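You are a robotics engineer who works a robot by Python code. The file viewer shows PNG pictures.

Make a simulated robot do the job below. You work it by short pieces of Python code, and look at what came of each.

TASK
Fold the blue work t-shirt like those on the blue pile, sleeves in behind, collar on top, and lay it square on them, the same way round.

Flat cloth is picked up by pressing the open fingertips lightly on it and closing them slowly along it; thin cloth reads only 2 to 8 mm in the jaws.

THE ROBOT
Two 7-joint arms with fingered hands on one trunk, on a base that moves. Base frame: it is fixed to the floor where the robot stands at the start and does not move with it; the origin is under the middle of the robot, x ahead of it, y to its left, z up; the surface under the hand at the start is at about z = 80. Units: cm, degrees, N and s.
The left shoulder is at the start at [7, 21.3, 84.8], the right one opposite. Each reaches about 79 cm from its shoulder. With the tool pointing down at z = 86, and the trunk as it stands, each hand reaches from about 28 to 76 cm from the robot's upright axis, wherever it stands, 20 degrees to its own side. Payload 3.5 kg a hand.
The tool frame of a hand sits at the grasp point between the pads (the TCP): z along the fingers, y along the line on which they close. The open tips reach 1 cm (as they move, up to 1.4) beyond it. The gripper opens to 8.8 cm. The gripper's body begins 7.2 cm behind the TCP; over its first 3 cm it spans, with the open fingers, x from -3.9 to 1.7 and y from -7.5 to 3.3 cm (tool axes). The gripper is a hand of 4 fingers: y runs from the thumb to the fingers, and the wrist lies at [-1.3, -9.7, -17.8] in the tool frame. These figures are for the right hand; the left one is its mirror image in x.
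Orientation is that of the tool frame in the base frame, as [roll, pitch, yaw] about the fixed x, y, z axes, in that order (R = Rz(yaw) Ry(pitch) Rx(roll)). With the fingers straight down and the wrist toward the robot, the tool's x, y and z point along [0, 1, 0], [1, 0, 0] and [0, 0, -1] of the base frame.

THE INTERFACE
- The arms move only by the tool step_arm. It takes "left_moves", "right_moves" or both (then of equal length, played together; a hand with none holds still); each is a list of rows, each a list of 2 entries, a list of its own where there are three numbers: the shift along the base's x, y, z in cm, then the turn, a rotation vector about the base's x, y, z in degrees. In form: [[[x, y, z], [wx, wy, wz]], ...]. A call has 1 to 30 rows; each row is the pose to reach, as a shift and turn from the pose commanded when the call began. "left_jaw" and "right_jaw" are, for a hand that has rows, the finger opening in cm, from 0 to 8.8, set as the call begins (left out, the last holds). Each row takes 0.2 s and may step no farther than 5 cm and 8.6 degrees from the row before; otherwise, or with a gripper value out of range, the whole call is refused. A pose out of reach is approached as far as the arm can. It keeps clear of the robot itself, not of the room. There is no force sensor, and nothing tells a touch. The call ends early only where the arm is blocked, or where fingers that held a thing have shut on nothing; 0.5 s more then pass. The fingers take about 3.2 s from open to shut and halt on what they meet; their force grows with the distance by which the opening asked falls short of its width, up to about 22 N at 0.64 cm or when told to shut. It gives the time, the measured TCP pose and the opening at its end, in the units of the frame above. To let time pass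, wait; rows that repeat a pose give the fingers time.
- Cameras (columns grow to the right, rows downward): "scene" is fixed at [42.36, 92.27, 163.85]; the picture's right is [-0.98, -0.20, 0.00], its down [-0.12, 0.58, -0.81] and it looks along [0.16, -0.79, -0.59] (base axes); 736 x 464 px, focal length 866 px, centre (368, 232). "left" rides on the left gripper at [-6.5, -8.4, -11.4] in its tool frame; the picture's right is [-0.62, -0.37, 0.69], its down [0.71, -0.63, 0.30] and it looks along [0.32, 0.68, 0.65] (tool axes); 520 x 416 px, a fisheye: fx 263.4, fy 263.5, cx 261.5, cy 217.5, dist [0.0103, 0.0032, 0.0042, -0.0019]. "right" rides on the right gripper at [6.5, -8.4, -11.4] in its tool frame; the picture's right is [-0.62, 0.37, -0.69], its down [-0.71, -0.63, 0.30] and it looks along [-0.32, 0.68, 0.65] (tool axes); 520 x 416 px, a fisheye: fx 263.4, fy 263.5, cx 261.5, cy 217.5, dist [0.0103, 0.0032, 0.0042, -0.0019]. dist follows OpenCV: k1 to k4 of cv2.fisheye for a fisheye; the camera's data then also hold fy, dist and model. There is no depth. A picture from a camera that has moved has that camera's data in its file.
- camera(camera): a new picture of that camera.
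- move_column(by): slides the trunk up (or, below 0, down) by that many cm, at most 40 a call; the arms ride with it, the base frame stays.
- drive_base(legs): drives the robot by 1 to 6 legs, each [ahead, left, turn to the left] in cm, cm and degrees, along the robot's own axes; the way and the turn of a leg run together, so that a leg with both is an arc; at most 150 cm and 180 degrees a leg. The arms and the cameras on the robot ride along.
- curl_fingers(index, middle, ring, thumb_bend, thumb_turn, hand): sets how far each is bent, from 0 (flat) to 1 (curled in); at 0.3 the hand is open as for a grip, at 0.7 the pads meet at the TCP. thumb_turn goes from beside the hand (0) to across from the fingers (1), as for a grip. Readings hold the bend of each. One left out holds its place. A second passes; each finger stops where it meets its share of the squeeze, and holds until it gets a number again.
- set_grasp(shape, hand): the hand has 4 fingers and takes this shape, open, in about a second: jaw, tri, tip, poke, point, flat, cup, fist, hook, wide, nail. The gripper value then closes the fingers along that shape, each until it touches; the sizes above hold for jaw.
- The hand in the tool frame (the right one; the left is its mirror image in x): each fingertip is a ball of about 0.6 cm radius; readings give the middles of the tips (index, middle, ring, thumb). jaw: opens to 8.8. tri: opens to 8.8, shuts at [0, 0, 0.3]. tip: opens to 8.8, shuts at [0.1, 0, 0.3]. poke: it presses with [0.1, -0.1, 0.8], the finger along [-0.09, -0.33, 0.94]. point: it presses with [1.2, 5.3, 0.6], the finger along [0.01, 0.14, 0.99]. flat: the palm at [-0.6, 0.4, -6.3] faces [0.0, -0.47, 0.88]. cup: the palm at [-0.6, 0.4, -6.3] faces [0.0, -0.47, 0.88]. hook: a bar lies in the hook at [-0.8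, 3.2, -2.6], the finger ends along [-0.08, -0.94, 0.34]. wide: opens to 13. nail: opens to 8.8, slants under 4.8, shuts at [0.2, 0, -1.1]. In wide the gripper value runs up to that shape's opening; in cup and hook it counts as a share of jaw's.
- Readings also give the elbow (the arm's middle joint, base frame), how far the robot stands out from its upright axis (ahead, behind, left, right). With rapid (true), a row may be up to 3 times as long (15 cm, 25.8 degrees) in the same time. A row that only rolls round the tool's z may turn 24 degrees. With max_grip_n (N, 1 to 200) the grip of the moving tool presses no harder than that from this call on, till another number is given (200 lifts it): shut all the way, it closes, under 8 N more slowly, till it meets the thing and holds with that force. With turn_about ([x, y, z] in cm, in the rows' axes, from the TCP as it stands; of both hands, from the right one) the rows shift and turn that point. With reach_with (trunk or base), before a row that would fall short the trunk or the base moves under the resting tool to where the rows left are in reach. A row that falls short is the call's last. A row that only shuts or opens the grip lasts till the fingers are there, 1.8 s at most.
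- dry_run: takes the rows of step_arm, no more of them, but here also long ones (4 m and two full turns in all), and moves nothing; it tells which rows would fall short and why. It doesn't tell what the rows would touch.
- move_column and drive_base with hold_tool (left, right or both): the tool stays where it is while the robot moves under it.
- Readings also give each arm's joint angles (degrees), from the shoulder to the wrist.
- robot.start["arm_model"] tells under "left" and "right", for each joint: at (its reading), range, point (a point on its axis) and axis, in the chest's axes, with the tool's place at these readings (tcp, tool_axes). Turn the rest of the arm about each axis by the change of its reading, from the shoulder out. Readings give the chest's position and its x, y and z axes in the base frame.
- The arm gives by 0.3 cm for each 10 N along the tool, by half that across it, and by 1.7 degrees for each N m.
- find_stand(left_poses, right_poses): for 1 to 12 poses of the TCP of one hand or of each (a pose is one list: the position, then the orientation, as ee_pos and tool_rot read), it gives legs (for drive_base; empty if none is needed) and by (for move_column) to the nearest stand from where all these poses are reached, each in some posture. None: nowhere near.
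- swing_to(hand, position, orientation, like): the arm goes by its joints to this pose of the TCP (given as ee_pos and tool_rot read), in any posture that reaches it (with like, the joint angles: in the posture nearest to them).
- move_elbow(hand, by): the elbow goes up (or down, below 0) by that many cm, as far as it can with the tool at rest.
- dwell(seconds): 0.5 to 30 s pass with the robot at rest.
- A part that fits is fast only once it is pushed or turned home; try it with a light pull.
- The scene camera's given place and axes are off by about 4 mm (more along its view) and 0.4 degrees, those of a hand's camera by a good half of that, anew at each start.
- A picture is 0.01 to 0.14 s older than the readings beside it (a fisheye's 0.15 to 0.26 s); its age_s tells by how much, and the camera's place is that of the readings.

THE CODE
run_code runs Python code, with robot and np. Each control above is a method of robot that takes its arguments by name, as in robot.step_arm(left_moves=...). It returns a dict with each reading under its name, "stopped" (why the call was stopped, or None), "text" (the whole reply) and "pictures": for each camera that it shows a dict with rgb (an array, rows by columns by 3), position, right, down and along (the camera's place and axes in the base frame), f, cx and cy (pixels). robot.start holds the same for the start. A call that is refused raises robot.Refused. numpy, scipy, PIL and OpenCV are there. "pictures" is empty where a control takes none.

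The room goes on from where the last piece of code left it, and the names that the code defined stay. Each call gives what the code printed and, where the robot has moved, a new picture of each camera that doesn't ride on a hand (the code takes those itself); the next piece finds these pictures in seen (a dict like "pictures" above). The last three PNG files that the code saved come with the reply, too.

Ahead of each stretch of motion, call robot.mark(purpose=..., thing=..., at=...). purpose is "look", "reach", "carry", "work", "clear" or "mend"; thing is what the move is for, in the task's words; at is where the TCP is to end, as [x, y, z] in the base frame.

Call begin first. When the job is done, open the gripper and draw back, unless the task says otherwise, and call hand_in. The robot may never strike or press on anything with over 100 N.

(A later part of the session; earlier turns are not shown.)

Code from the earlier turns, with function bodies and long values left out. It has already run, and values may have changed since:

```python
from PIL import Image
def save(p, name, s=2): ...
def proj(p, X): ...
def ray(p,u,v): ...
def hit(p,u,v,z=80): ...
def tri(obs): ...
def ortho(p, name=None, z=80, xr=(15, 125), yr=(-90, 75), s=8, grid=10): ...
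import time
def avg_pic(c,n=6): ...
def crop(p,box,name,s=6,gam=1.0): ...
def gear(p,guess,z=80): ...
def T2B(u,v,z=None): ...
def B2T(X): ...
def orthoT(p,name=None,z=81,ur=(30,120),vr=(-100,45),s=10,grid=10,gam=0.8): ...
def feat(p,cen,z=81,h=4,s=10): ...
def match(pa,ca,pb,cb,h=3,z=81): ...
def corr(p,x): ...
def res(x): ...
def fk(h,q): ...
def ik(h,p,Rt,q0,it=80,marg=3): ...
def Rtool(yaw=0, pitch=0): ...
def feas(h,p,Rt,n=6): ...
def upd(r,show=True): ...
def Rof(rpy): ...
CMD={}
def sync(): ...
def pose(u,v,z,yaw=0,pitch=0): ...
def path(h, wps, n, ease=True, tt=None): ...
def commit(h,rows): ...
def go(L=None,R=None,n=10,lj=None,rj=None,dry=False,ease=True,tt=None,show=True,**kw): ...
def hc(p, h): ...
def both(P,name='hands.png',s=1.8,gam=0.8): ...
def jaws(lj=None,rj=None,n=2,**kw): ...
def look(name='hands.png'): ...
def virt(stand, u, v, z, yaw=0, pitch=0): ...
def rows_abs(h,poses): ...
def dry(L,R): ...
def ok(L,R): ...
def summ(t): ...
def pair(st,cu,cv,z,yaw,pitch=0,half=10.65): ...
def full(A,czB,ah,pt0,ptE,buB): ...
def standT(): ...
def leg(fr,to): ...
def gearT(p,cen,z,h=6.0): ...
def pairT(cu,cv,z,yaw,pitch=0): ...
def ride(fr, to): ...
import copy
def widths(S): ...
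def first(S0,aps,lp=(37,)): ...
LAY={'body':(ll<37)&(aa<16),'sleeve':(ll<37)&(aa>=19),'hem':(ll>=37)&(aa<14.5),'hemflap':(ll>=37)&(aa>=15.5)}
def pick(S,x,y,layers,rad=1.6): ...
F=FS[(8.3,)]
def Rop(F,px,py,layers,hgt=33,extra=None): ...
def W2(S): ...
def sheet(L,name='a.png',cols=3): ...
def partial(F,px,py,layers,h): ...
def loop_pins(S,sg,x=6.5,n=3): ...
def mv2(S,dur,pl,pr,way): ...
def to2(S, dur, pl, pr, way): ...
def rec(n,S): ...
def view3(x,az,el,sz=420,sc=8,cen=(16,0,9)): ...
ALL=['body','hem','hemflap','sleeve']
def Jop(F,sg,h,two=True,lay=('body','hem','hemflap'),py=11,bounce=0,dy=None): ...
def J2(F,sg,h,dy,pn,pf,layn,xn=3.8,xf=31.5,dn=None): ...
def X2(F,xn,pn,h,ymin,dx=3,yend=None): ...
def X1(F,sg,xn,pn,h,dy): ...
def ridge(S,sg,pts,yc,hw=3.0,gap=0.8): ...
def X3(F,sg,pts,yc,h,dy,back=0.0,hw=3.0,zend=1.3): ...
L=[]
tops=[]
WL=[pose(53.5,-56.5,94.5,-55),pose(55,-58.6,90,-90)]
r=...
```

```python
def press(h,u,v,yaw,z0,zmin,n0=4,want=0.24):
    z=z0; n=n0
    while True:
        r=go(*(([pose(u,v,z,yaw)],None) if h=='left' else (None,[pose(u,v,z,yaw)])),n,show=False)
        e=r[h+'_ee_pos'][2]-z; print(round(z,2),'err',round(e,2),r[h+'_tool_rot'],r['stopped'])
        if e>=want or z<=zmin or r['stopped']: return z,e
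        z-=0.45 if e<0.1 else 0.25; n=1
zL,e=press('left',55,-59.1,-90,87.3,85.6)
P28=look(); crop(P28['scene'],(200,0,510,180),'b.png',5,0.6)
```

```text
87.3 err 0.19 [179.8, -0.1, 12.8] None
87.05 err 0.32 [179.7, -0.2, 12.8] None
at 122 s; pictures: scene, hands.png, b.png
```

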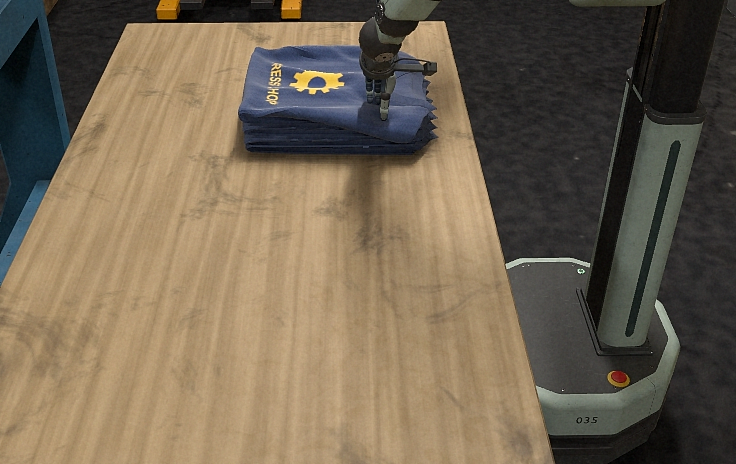

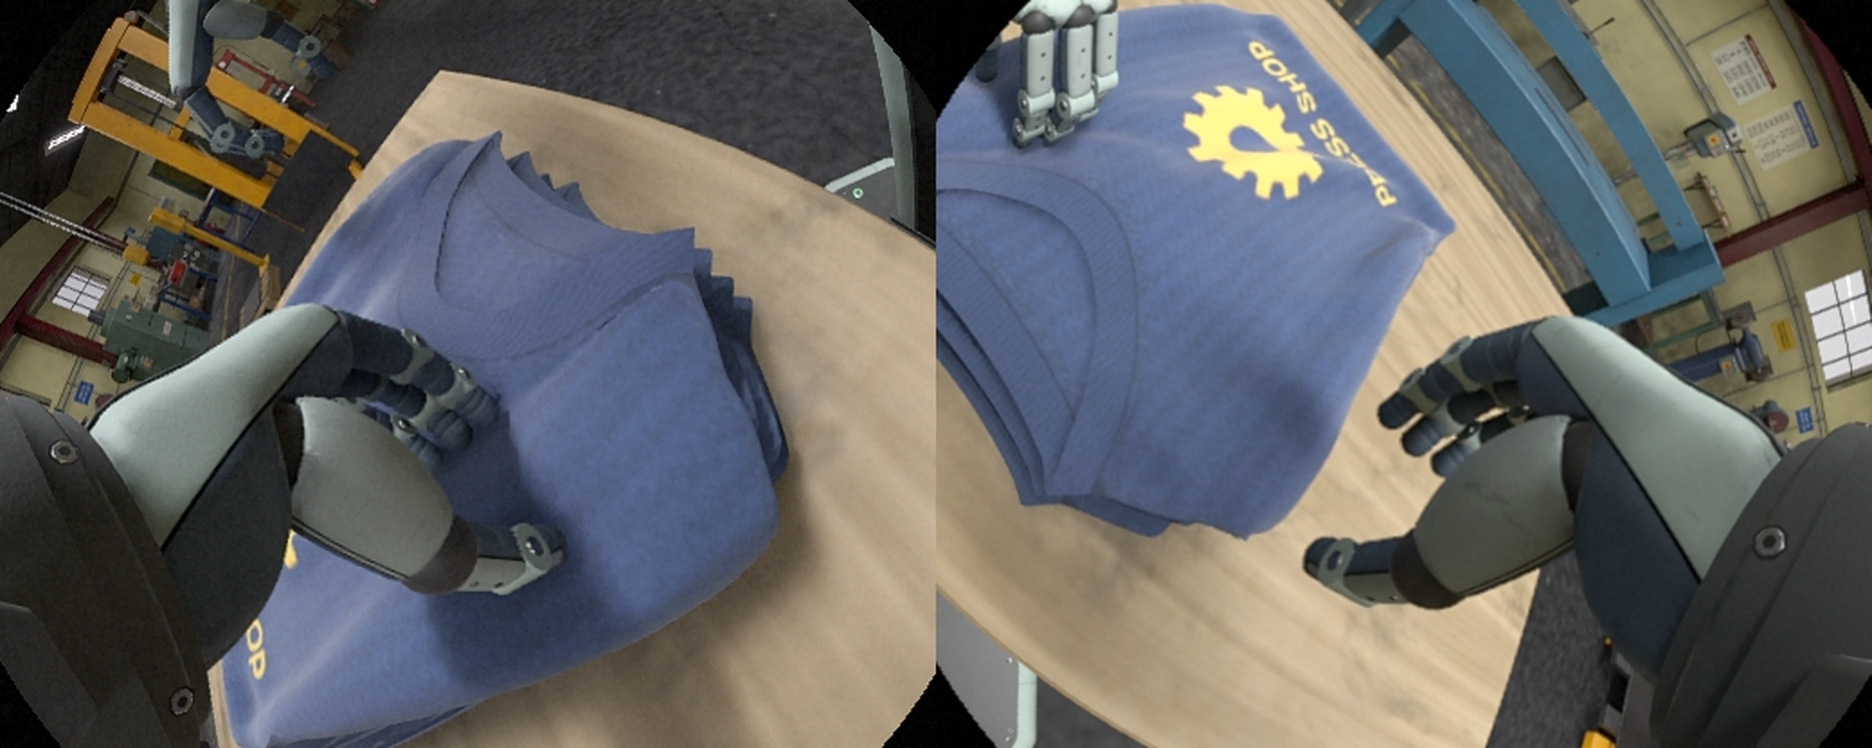

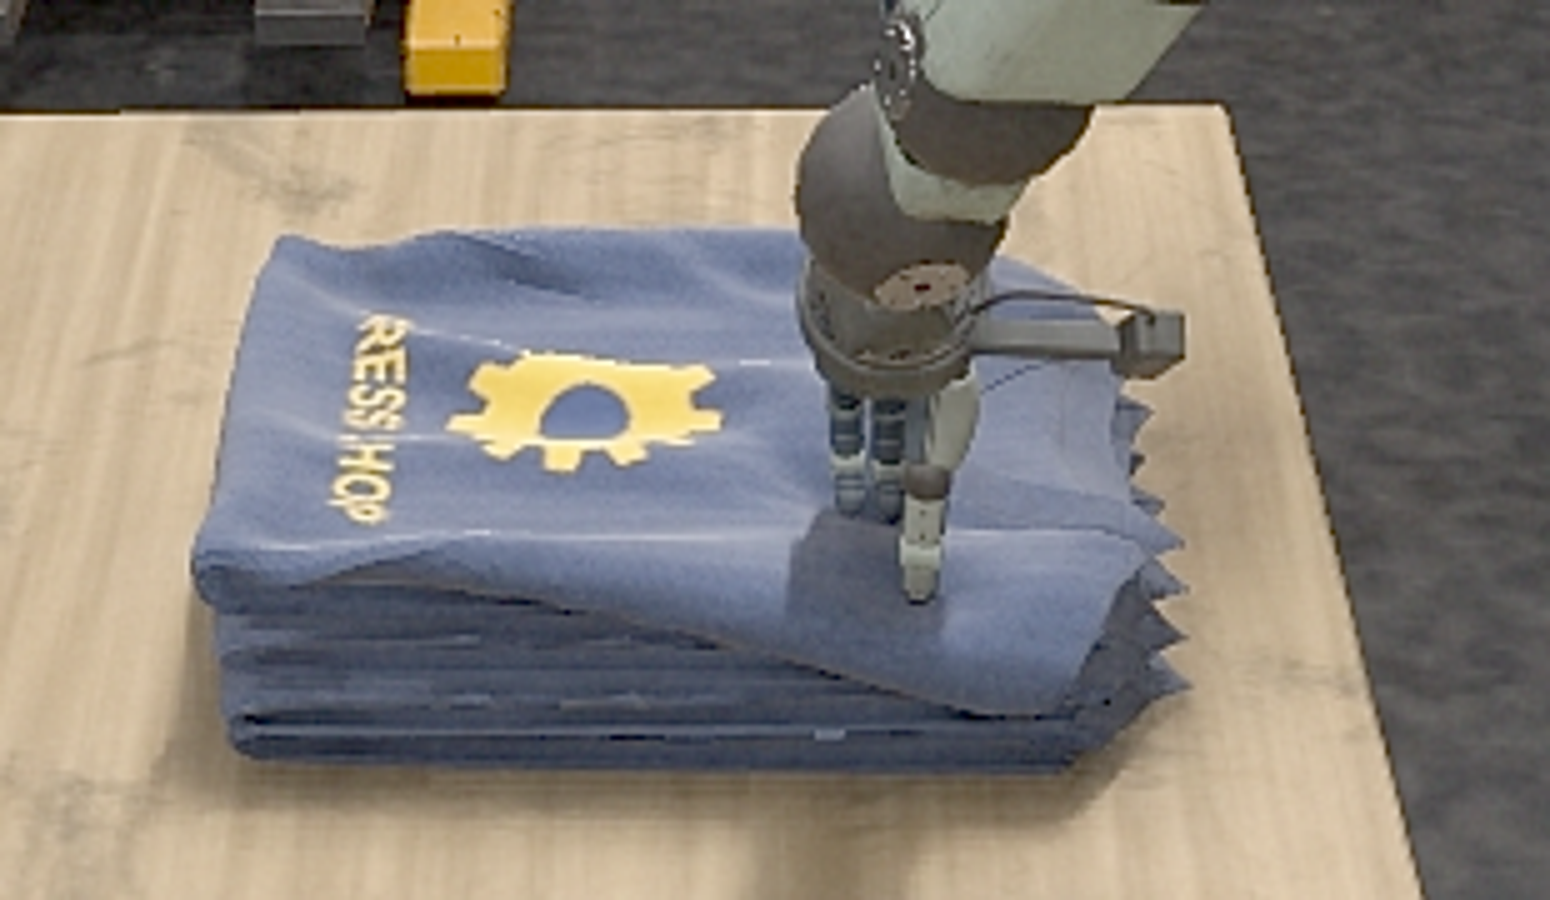

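```python
r=go([pose(55,-59.3,87.0,-90,2),pose(55,-61.3,87.05,-90,1)],None,9,lj=0,ease=False,tt=[0,1/9,1])
if r['left_gripper_width']>0.5: r=jaws(0,None,1)
P29=look(); crop(P29['scene'],(200,0,510,180),'b.png',5,0.6)
```

```text
t 124.6 stopped None base [25.88, -66.06, 12.5] chest z 121.19
  left T [ 55.12 -61.38  87.42] rot [178.5, -0.5, 12.5] w 1.86 q [111.2, 23.7, 24.7, 101.8, -6.7, -18.4, -99.1]
  right T [ 51.01 -84.    96.02] rot [180.0, -0.1, 102.8] w 4.59 q [130.3, 17.6, 39.0, 140.2, 50.1, 33.8, 18.4]
  err left [ 0.12 -0.08  0.37] tips [[-0.5, 0.22, 0.28], [0.89, 0.24, 0.33], [2.24, -0.13, 0.0], [-0.04, -3.52, 0.23]] bend [0.71, 0.71, 0.72, 0.53, 1.0]
   
t 125.4 stopped None base [25.88, -66.05, 12.5] chest z 121.18
  left T [ 55.07 -61.33  87.34] rot [179.1, -0.1, 12.5] w 0.06 q [111.3, 23.2, 24.7, 101.7, -6.2, -18.6, -98.7]
  right T [ 51.02 -83.97  96.02] rot [180.0, -0.1, 102.8] w 4.59 q [130.3, 17.6, 39.0, 140.3, 50.1, 33.8, 18.4]
  err left [ 0.07 -0.03  0.29] tips [[-0.46, -0.38, 0.12], [0.91, -0.34, 0.29], [2.3, -0.24, 0.12], [-0.09, -1.85, 0.2]] bend [0.72, 0.73, 0.72, 0.6, 1.0]
  err right [-0.01  0.04  0.02] tips [[0.44, 2.96, 0.32], [-0.93, 2.89, 0.4], [-2.27, 2.97, -0.08], [-0.05, -2.98, 0.3]] bend [0.5, 0.5, 0.49, 0.49, 1.0]
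at 126 s; pictures: scene, hands.png, b.png
```

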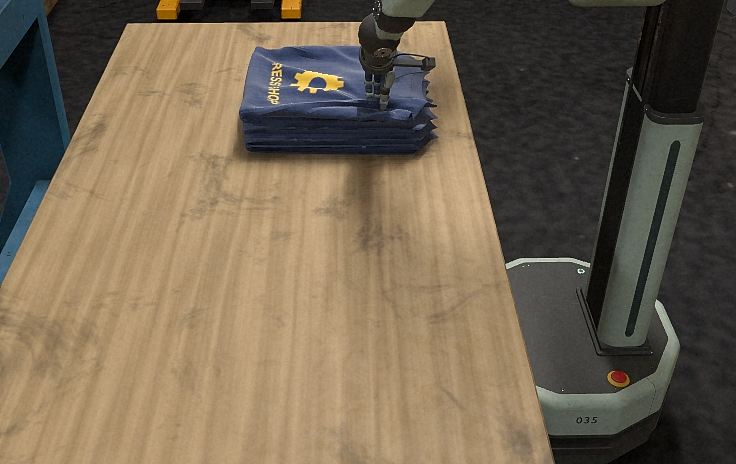

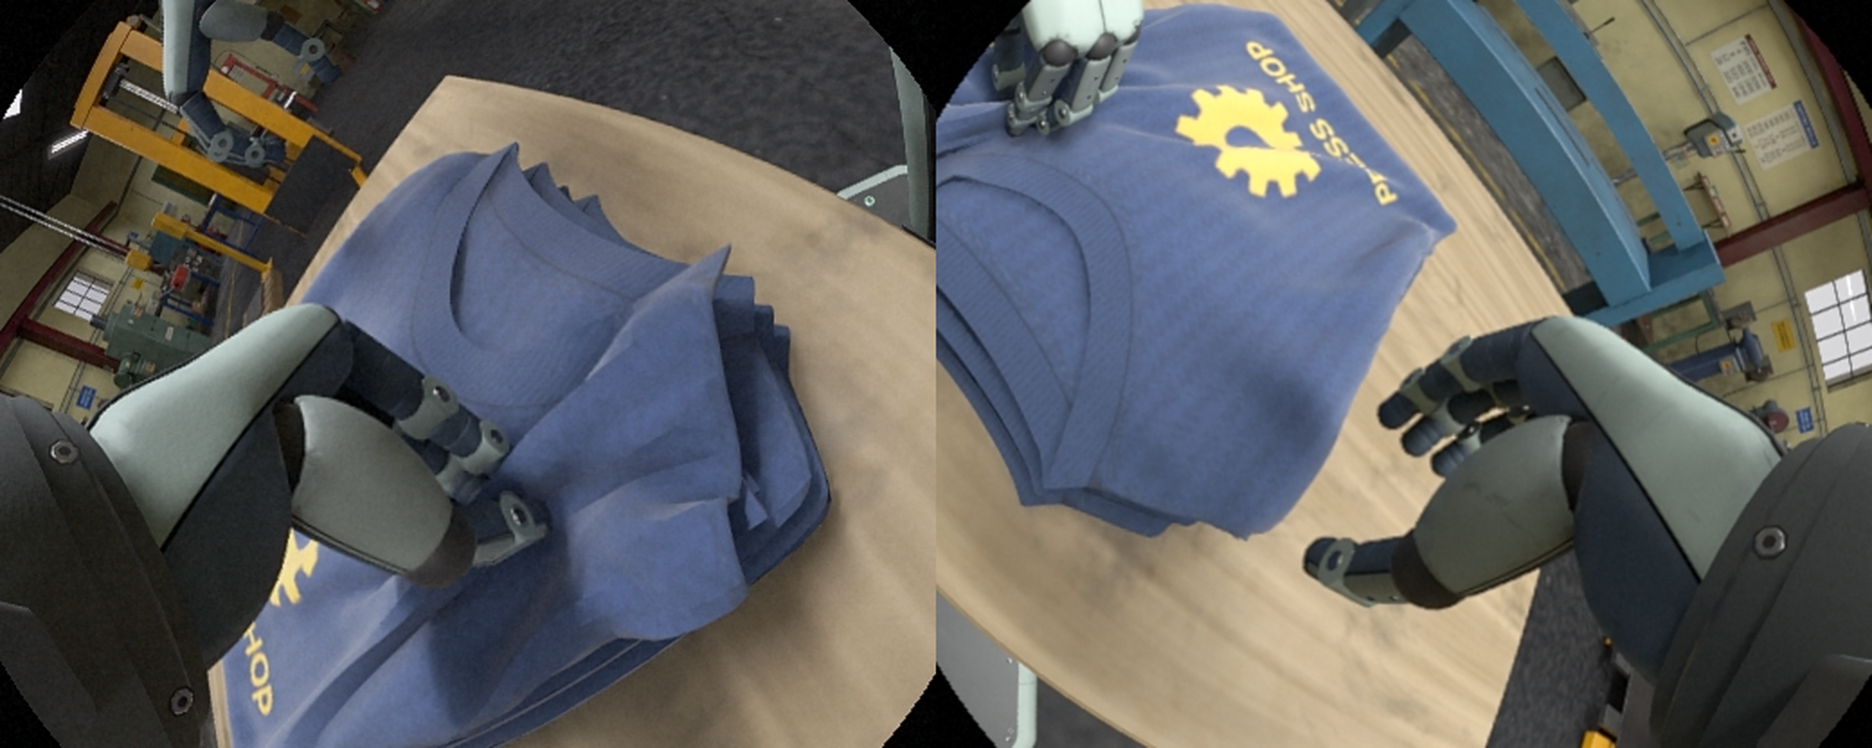

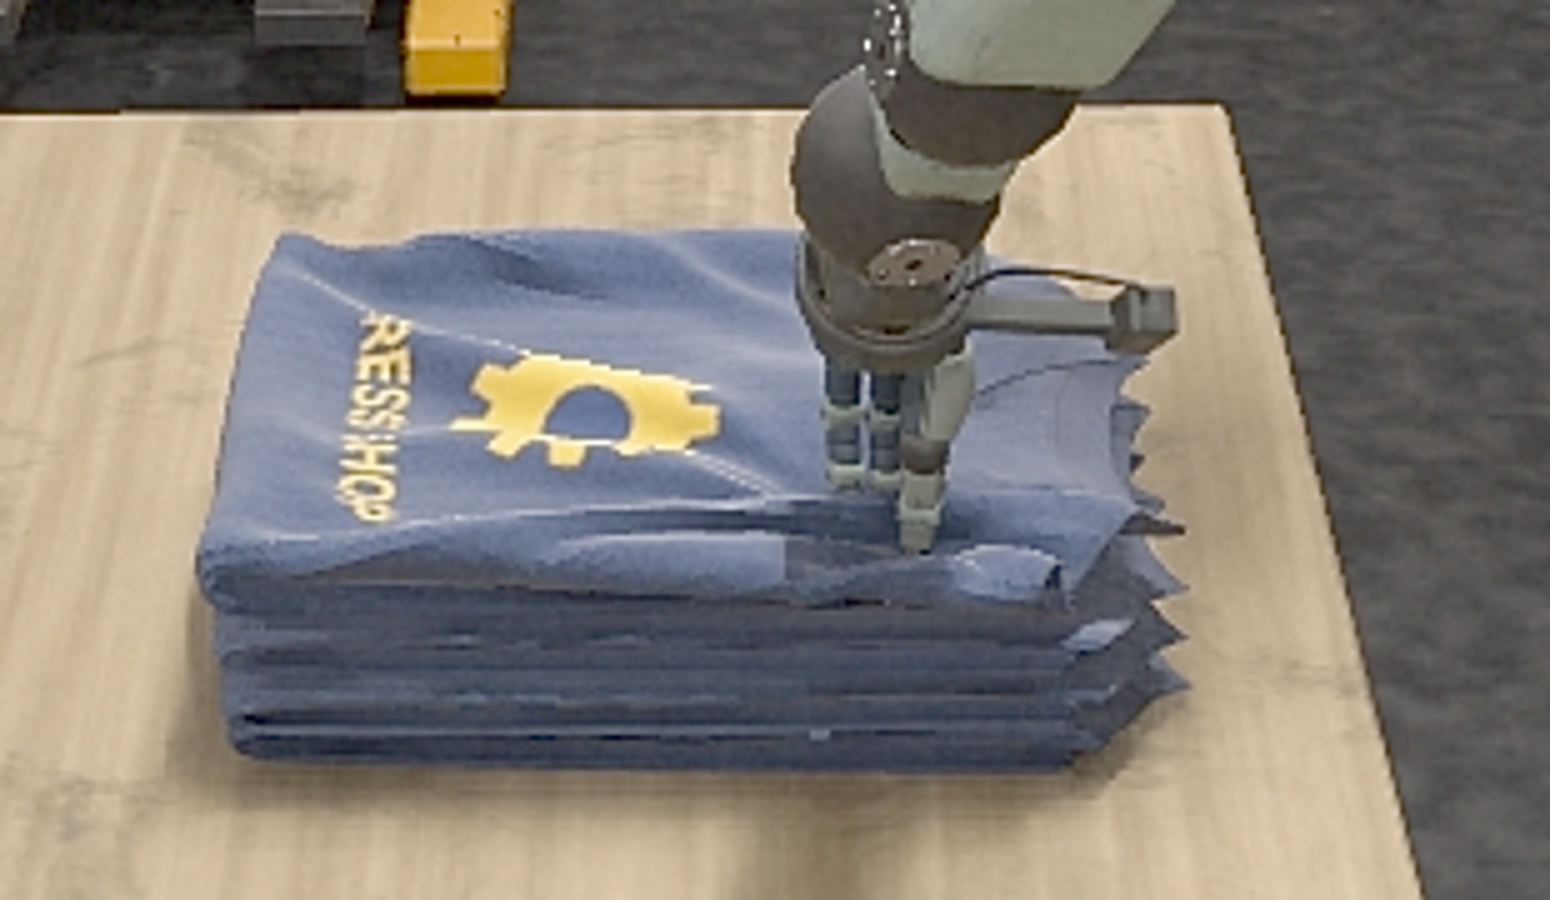

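```python
r=go([pose(55.4,-63.9,91.3,-90,0),pose(56.7,-68.3,95.3,-90,0)],None,10)
P30=look(); crop(P30['scene'],(200,0,510,180),'b.png',5,0.6)
```

```text
t 128.2 stopped None base [25.88, -66.06, 12.5] chest z 121.19
  left T [ 56.81 -68.33  95.3 ] rot [-179.9, 0.0, 12.8] w 0.0 q [119.9, 16.2, 33.9, 101.1, 0.0, -21.9, -85.4]
  right T [ 51.06 -84.04  95.99] rot [180.0, -0.1, 102.8] w 4.59 q [130.4, 17.6, 39.0, 140.4, 50.2, 33.8, 18.5]
  err left [ 0.11 -0.03  0.  ] tips [[-0.52, -0.23, 0.22], [0.91, -0.34, 0.29], [2.3, -0.24, 0.12], [-0.14, -1.7, 0.16]] bend [0.72, 0.73, 0.72, 0.6, 1.0]
at 129 s; pictures: scene, hands.png, b.png
```

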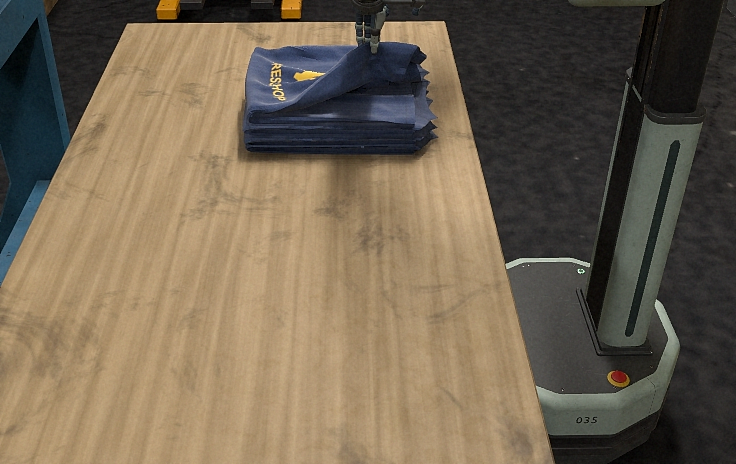

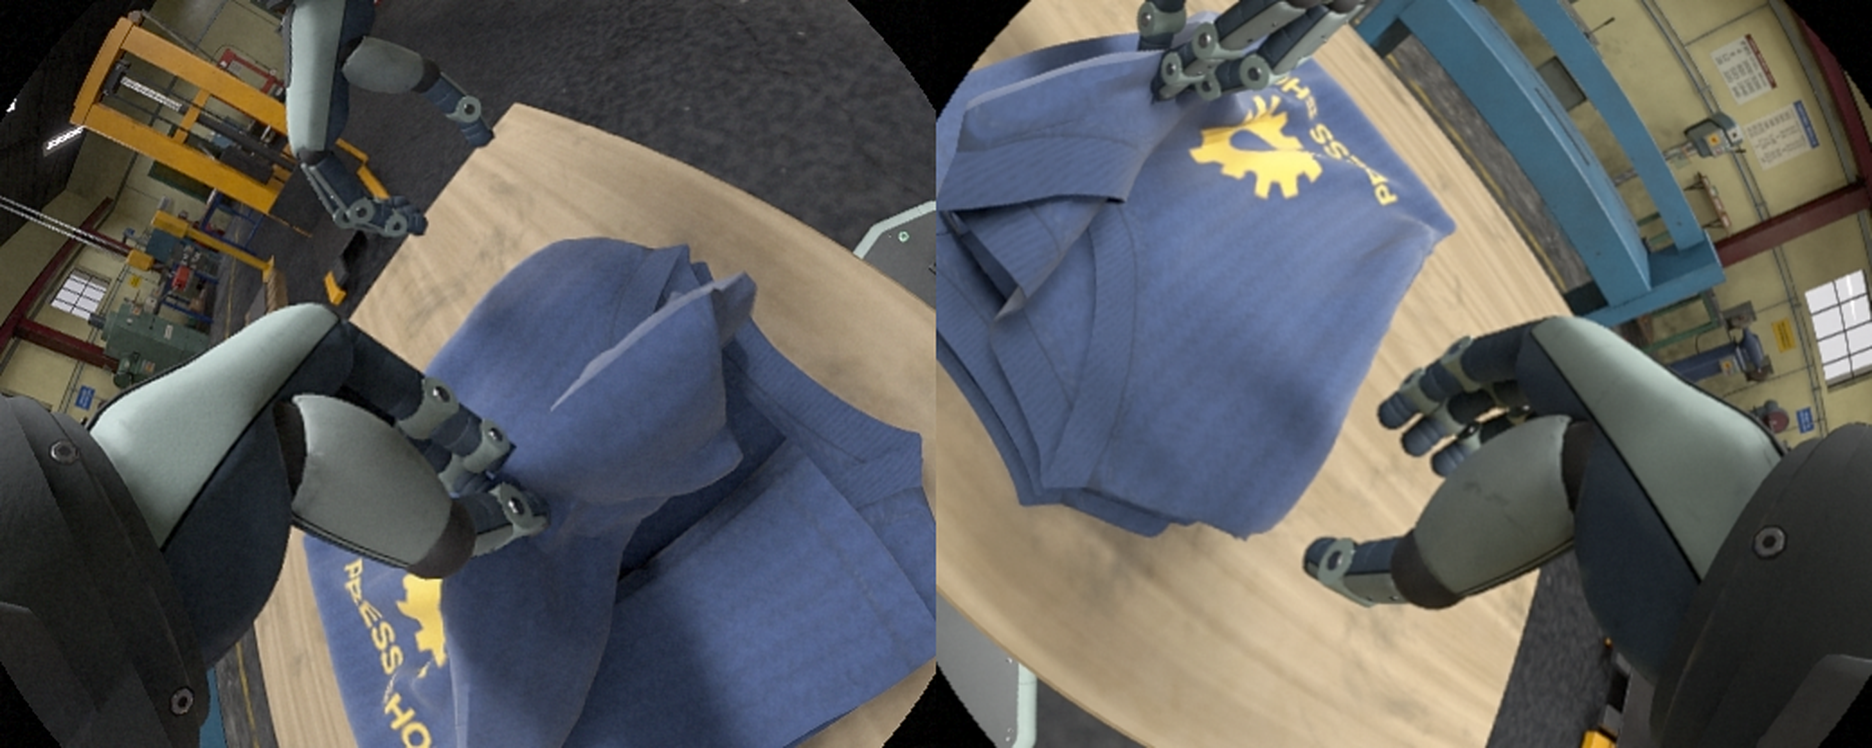

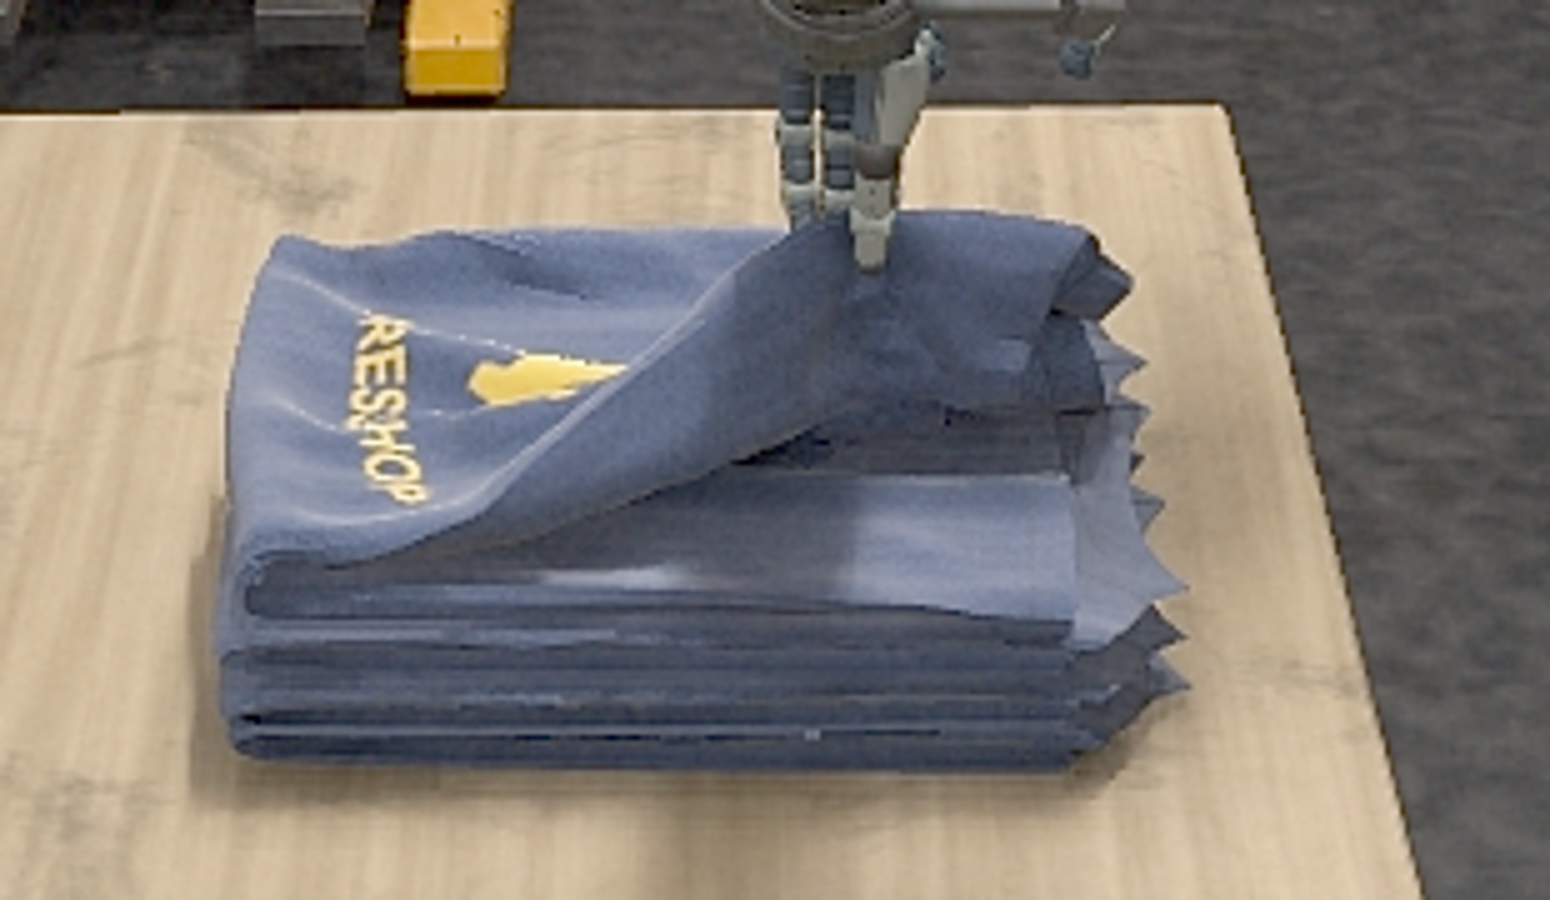

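```python
r=go([pose(56.2,-68.2,92.6,-90,0),pose(55.6,-65.5,90.2,-90,5),pose(55.1,-61.2,88.7,-90,14)],None,13)
P31=look(); crop(P31['scene'],(200,0,510,180),'b.png',5,0.6)
```

```text
t 131.4 stopped None base [25.88, -66.06, 12.5] chest z 121.13
  left T [ 55.16 -61.2   88.7 ] rot [166.0, -0.1, 12.7] w 0.0 q [107.3, 32.6, 26.3, 100.2, -14.9, -25.0, -103.4]
  right T [ 51.06 -83.99  96.  ] rot [180.0, -0.1, 102.8] w 4.59 q [130.5, 17.6, 39.1, 140.4, 50.2, 33.7, 18.5]
  err left [ 0.06 -0.    0.  ] tips [[-0.52, -0.23, 0.22], [0.91, -0.34, 0.29], [2.3, -0.24, 0.12], [-0.14, -1.7, 0.16]] bend [0.71, 0.72, 0.72, 0.6, 1.0]
at 132 s; pictures: scene, hands.png, b.png
```

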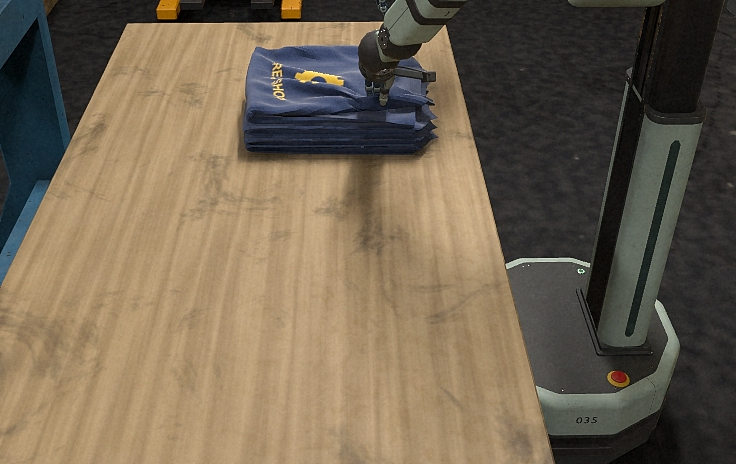

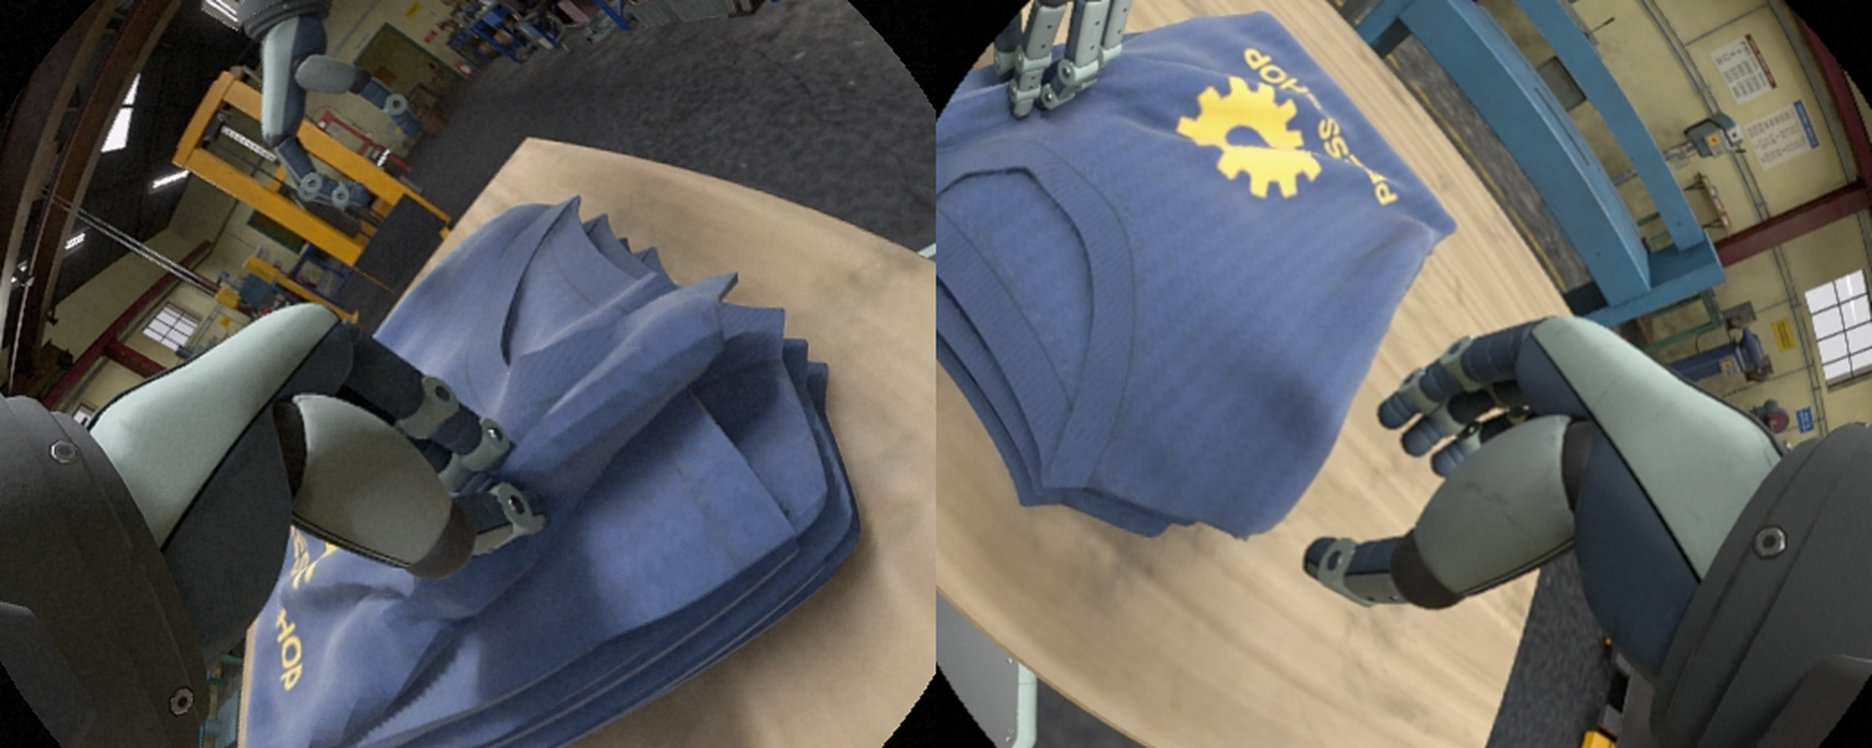

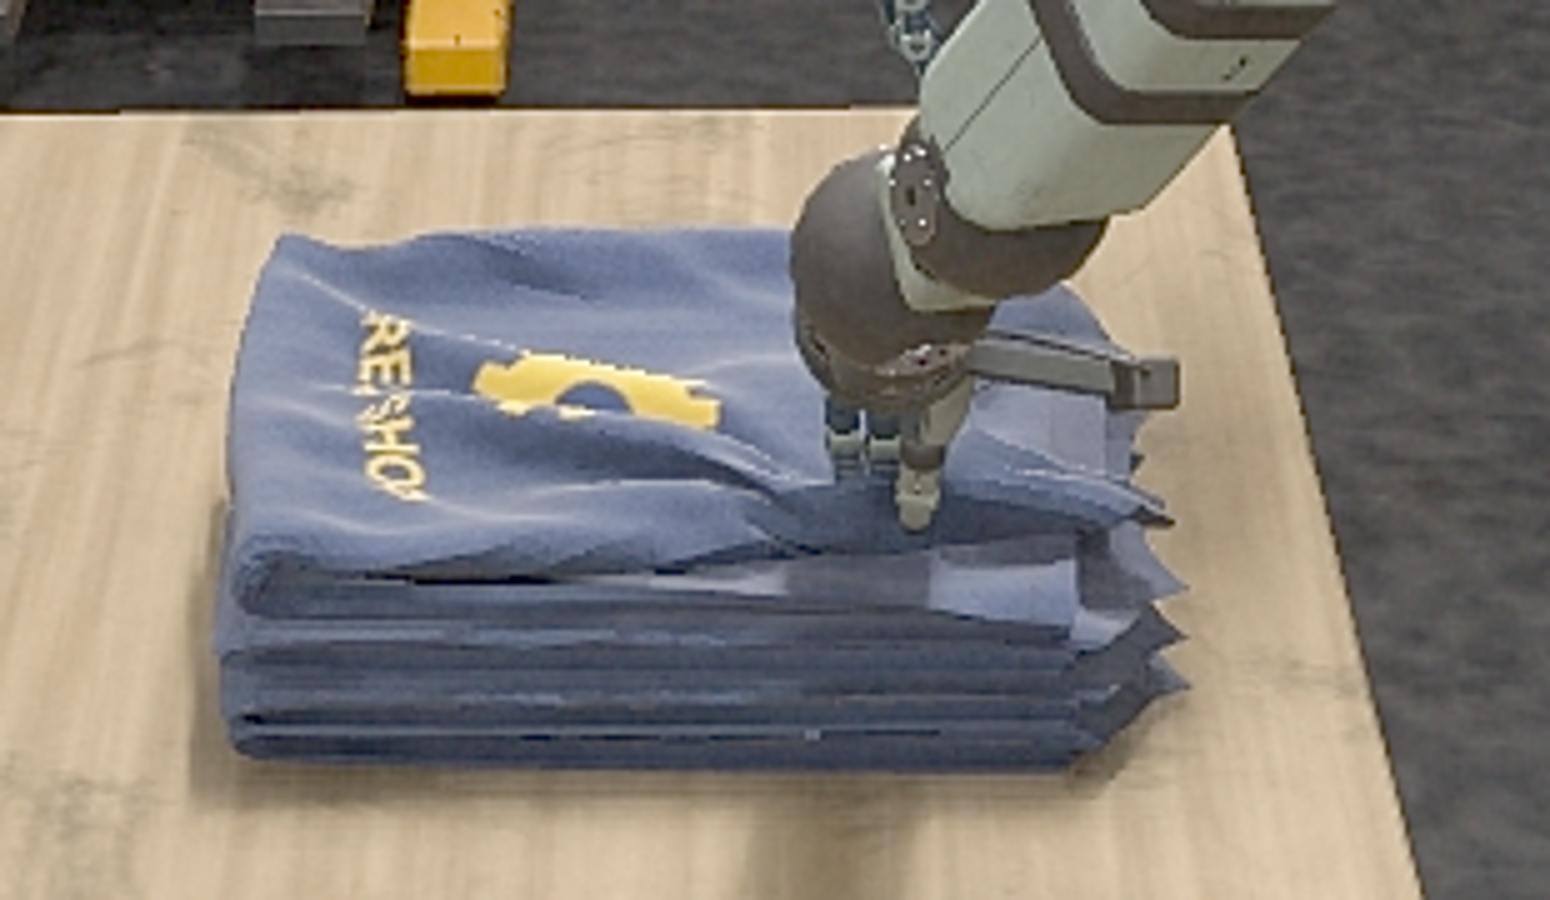

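```python
r=go([pose(54.3,-60.0,88.6,-90,16)],None,4)
robot.mark(purpose='clear',thing='blue work t-shirt, let go of the tucked left shoulder',at=[float(x) for x in T2B(53.5,-54,96)])
r=go([pose(54.3,-58.8,88.9,-90,16),pose(54.3,-57.8,89.8,-90,14),pose(53.8,-54.5,96,-80,6)],None,12,lj=3.6,tt=[0,0.36,0.56,1],ease=False)
P32=look(); crop(P32['scene'],(200,0,510,180),'b.png',5,0.6)
```

```text
t 132.9 stopped None base [25.88, -66.06, 12.5] chest z 121.14
  left T [ 54.38 -60.01  88.56] rot [164.1, -0.1, 12.6] w 0.0 q [107.0, 35.3, 24.9, 101.1, -16.7, -26.4, -105.6]
  right T [ 51.05 -83.99  96.  ] rot [180.0, -0.1, 102.8] w 4.59 q [130.5, 17.6, 39.1, 140.4, 50.2, 33.7, 18.5]
  err left [ 0.08 -0.01 -0.04] tips [[-0.52, -0.23, 0.22], [0.91, -0.34, 0.29], [2.3, -0.24, 0.12], [-0.14, -1.7, 0.16]] bend [0.71, 0.72, 0.72, 0.6, 1.0]
   
t 135.9 stopped None base [25.88, -66.06, 12.5] chest z 121.14
  left T [ 53.82 -54.48  95.97] rot [173.8, -0.3, 22.7] w 3.48 q [131.3, 40.4, 15.9, 115.3, -4.9, -21.7, -97.3]
  right T [ 51.02 -83.97  96.02] rot [180.0, -0.1, 102.8] w 4.59 q [130.4, 17.7, 39.1, 140.3, 50.2, 33.7, 18.4]
  err left [ 0.02  0.02 -0.03] tips [[-0.48, 2.4, 0.33], [0.91, 2.51, 0.44], [2.33, 2.4, 0.02], [0.03, -2.4, 0.28]] bend [0.53, 0.53, 0.54, 0.55, 1.0]
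at 136 s; pictures: scene, hands.png, b.png
```

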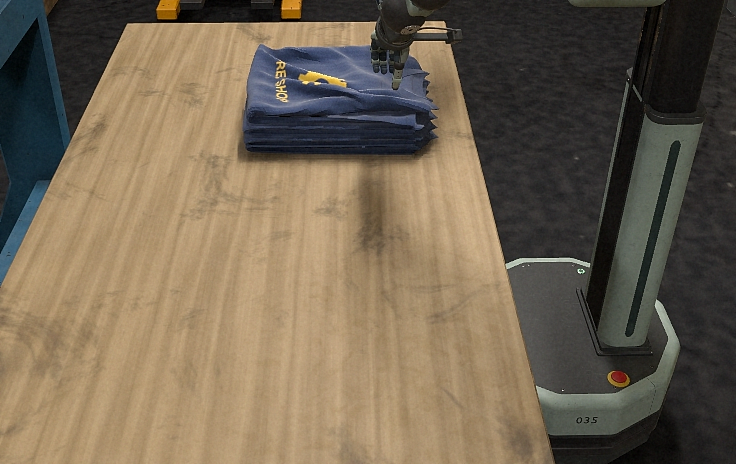

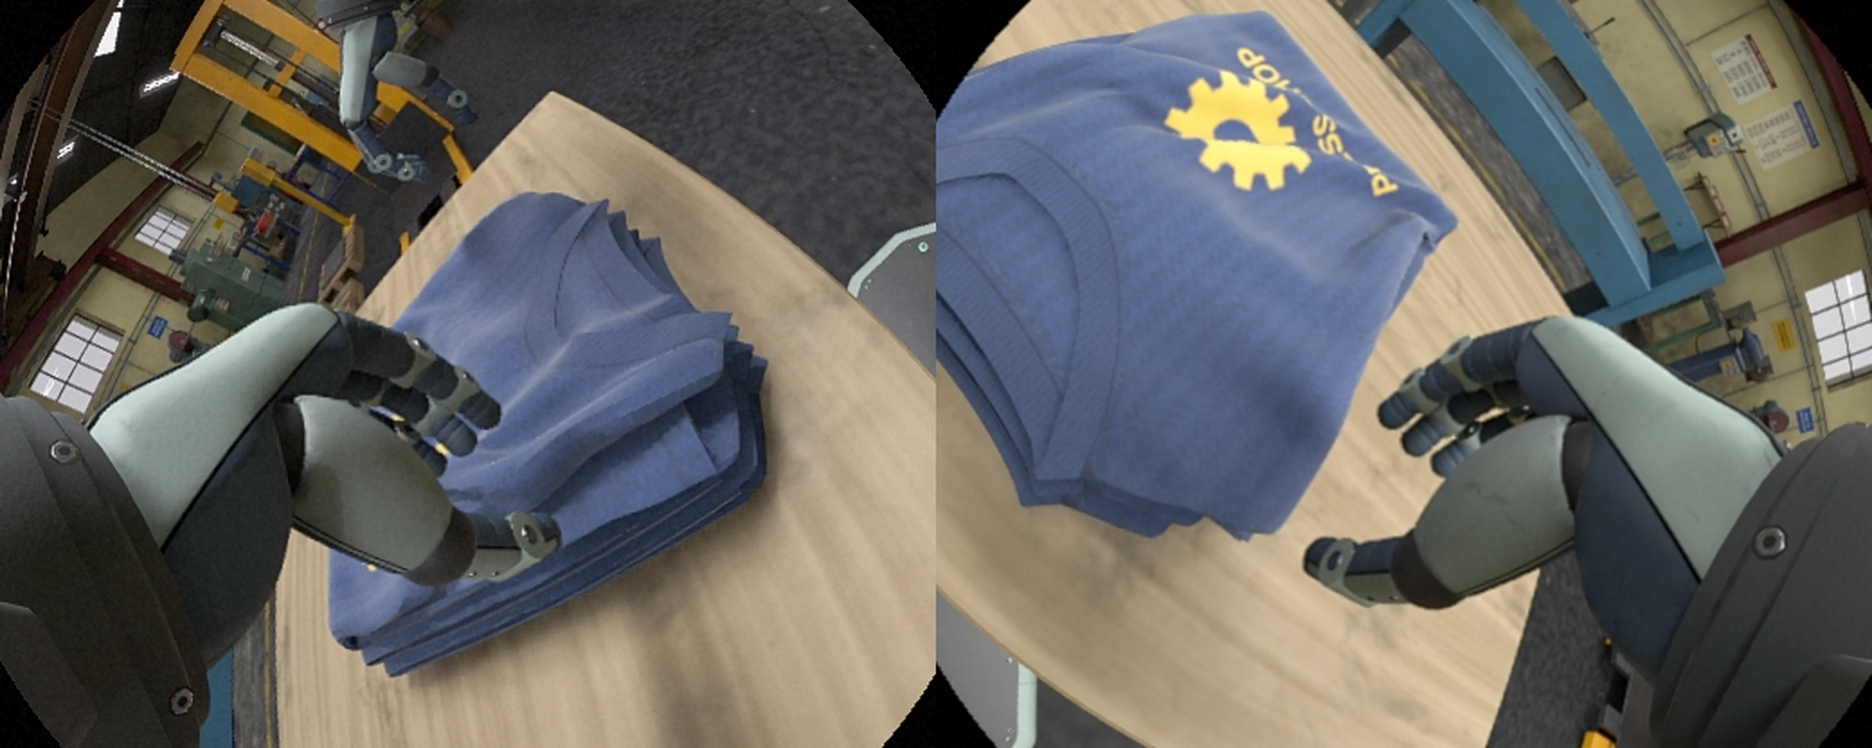

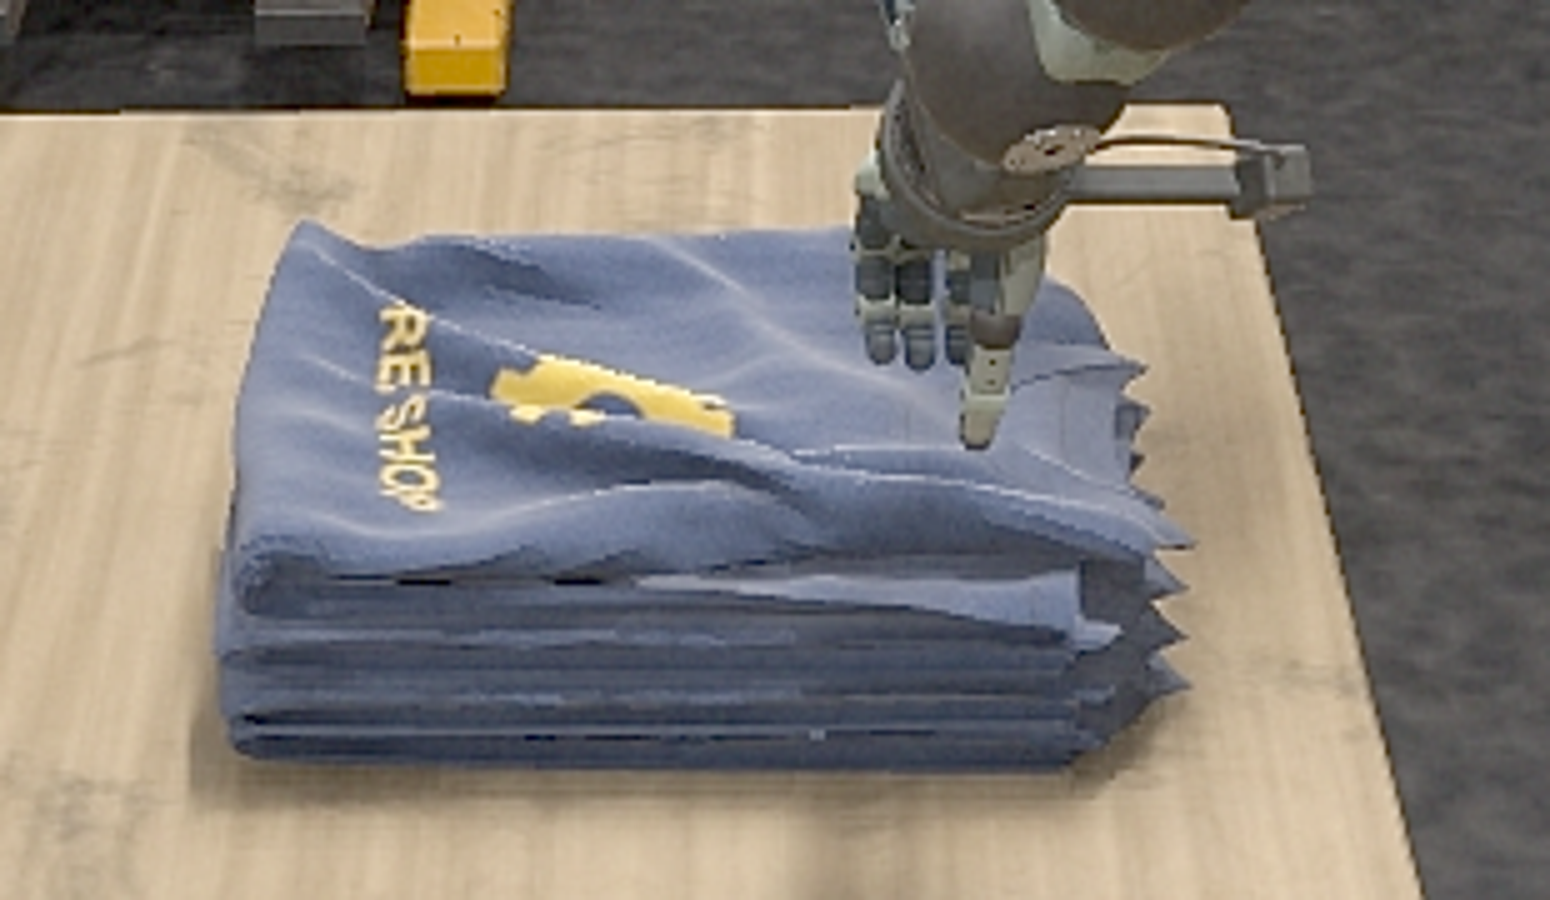

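```python
L32,R32,S32=hc(P32['left'],'left'),hc(P32['right'],'right'),P32['scene']
a=[orthoT(p,None,87.8,(38,88),(-93,-46),13,5) for p in (S32,L32,R32)]
Image.fromarray(np.hstack(a)).save('a.png')
crop(P32['right'],(0,0,310,320),'b.png',4,0.6)
crop(P32['left'],(170,90,440,390),'c.png',4,0.6)
```

```text
at 136 s; pictures: a.png, b.png, c.png
```

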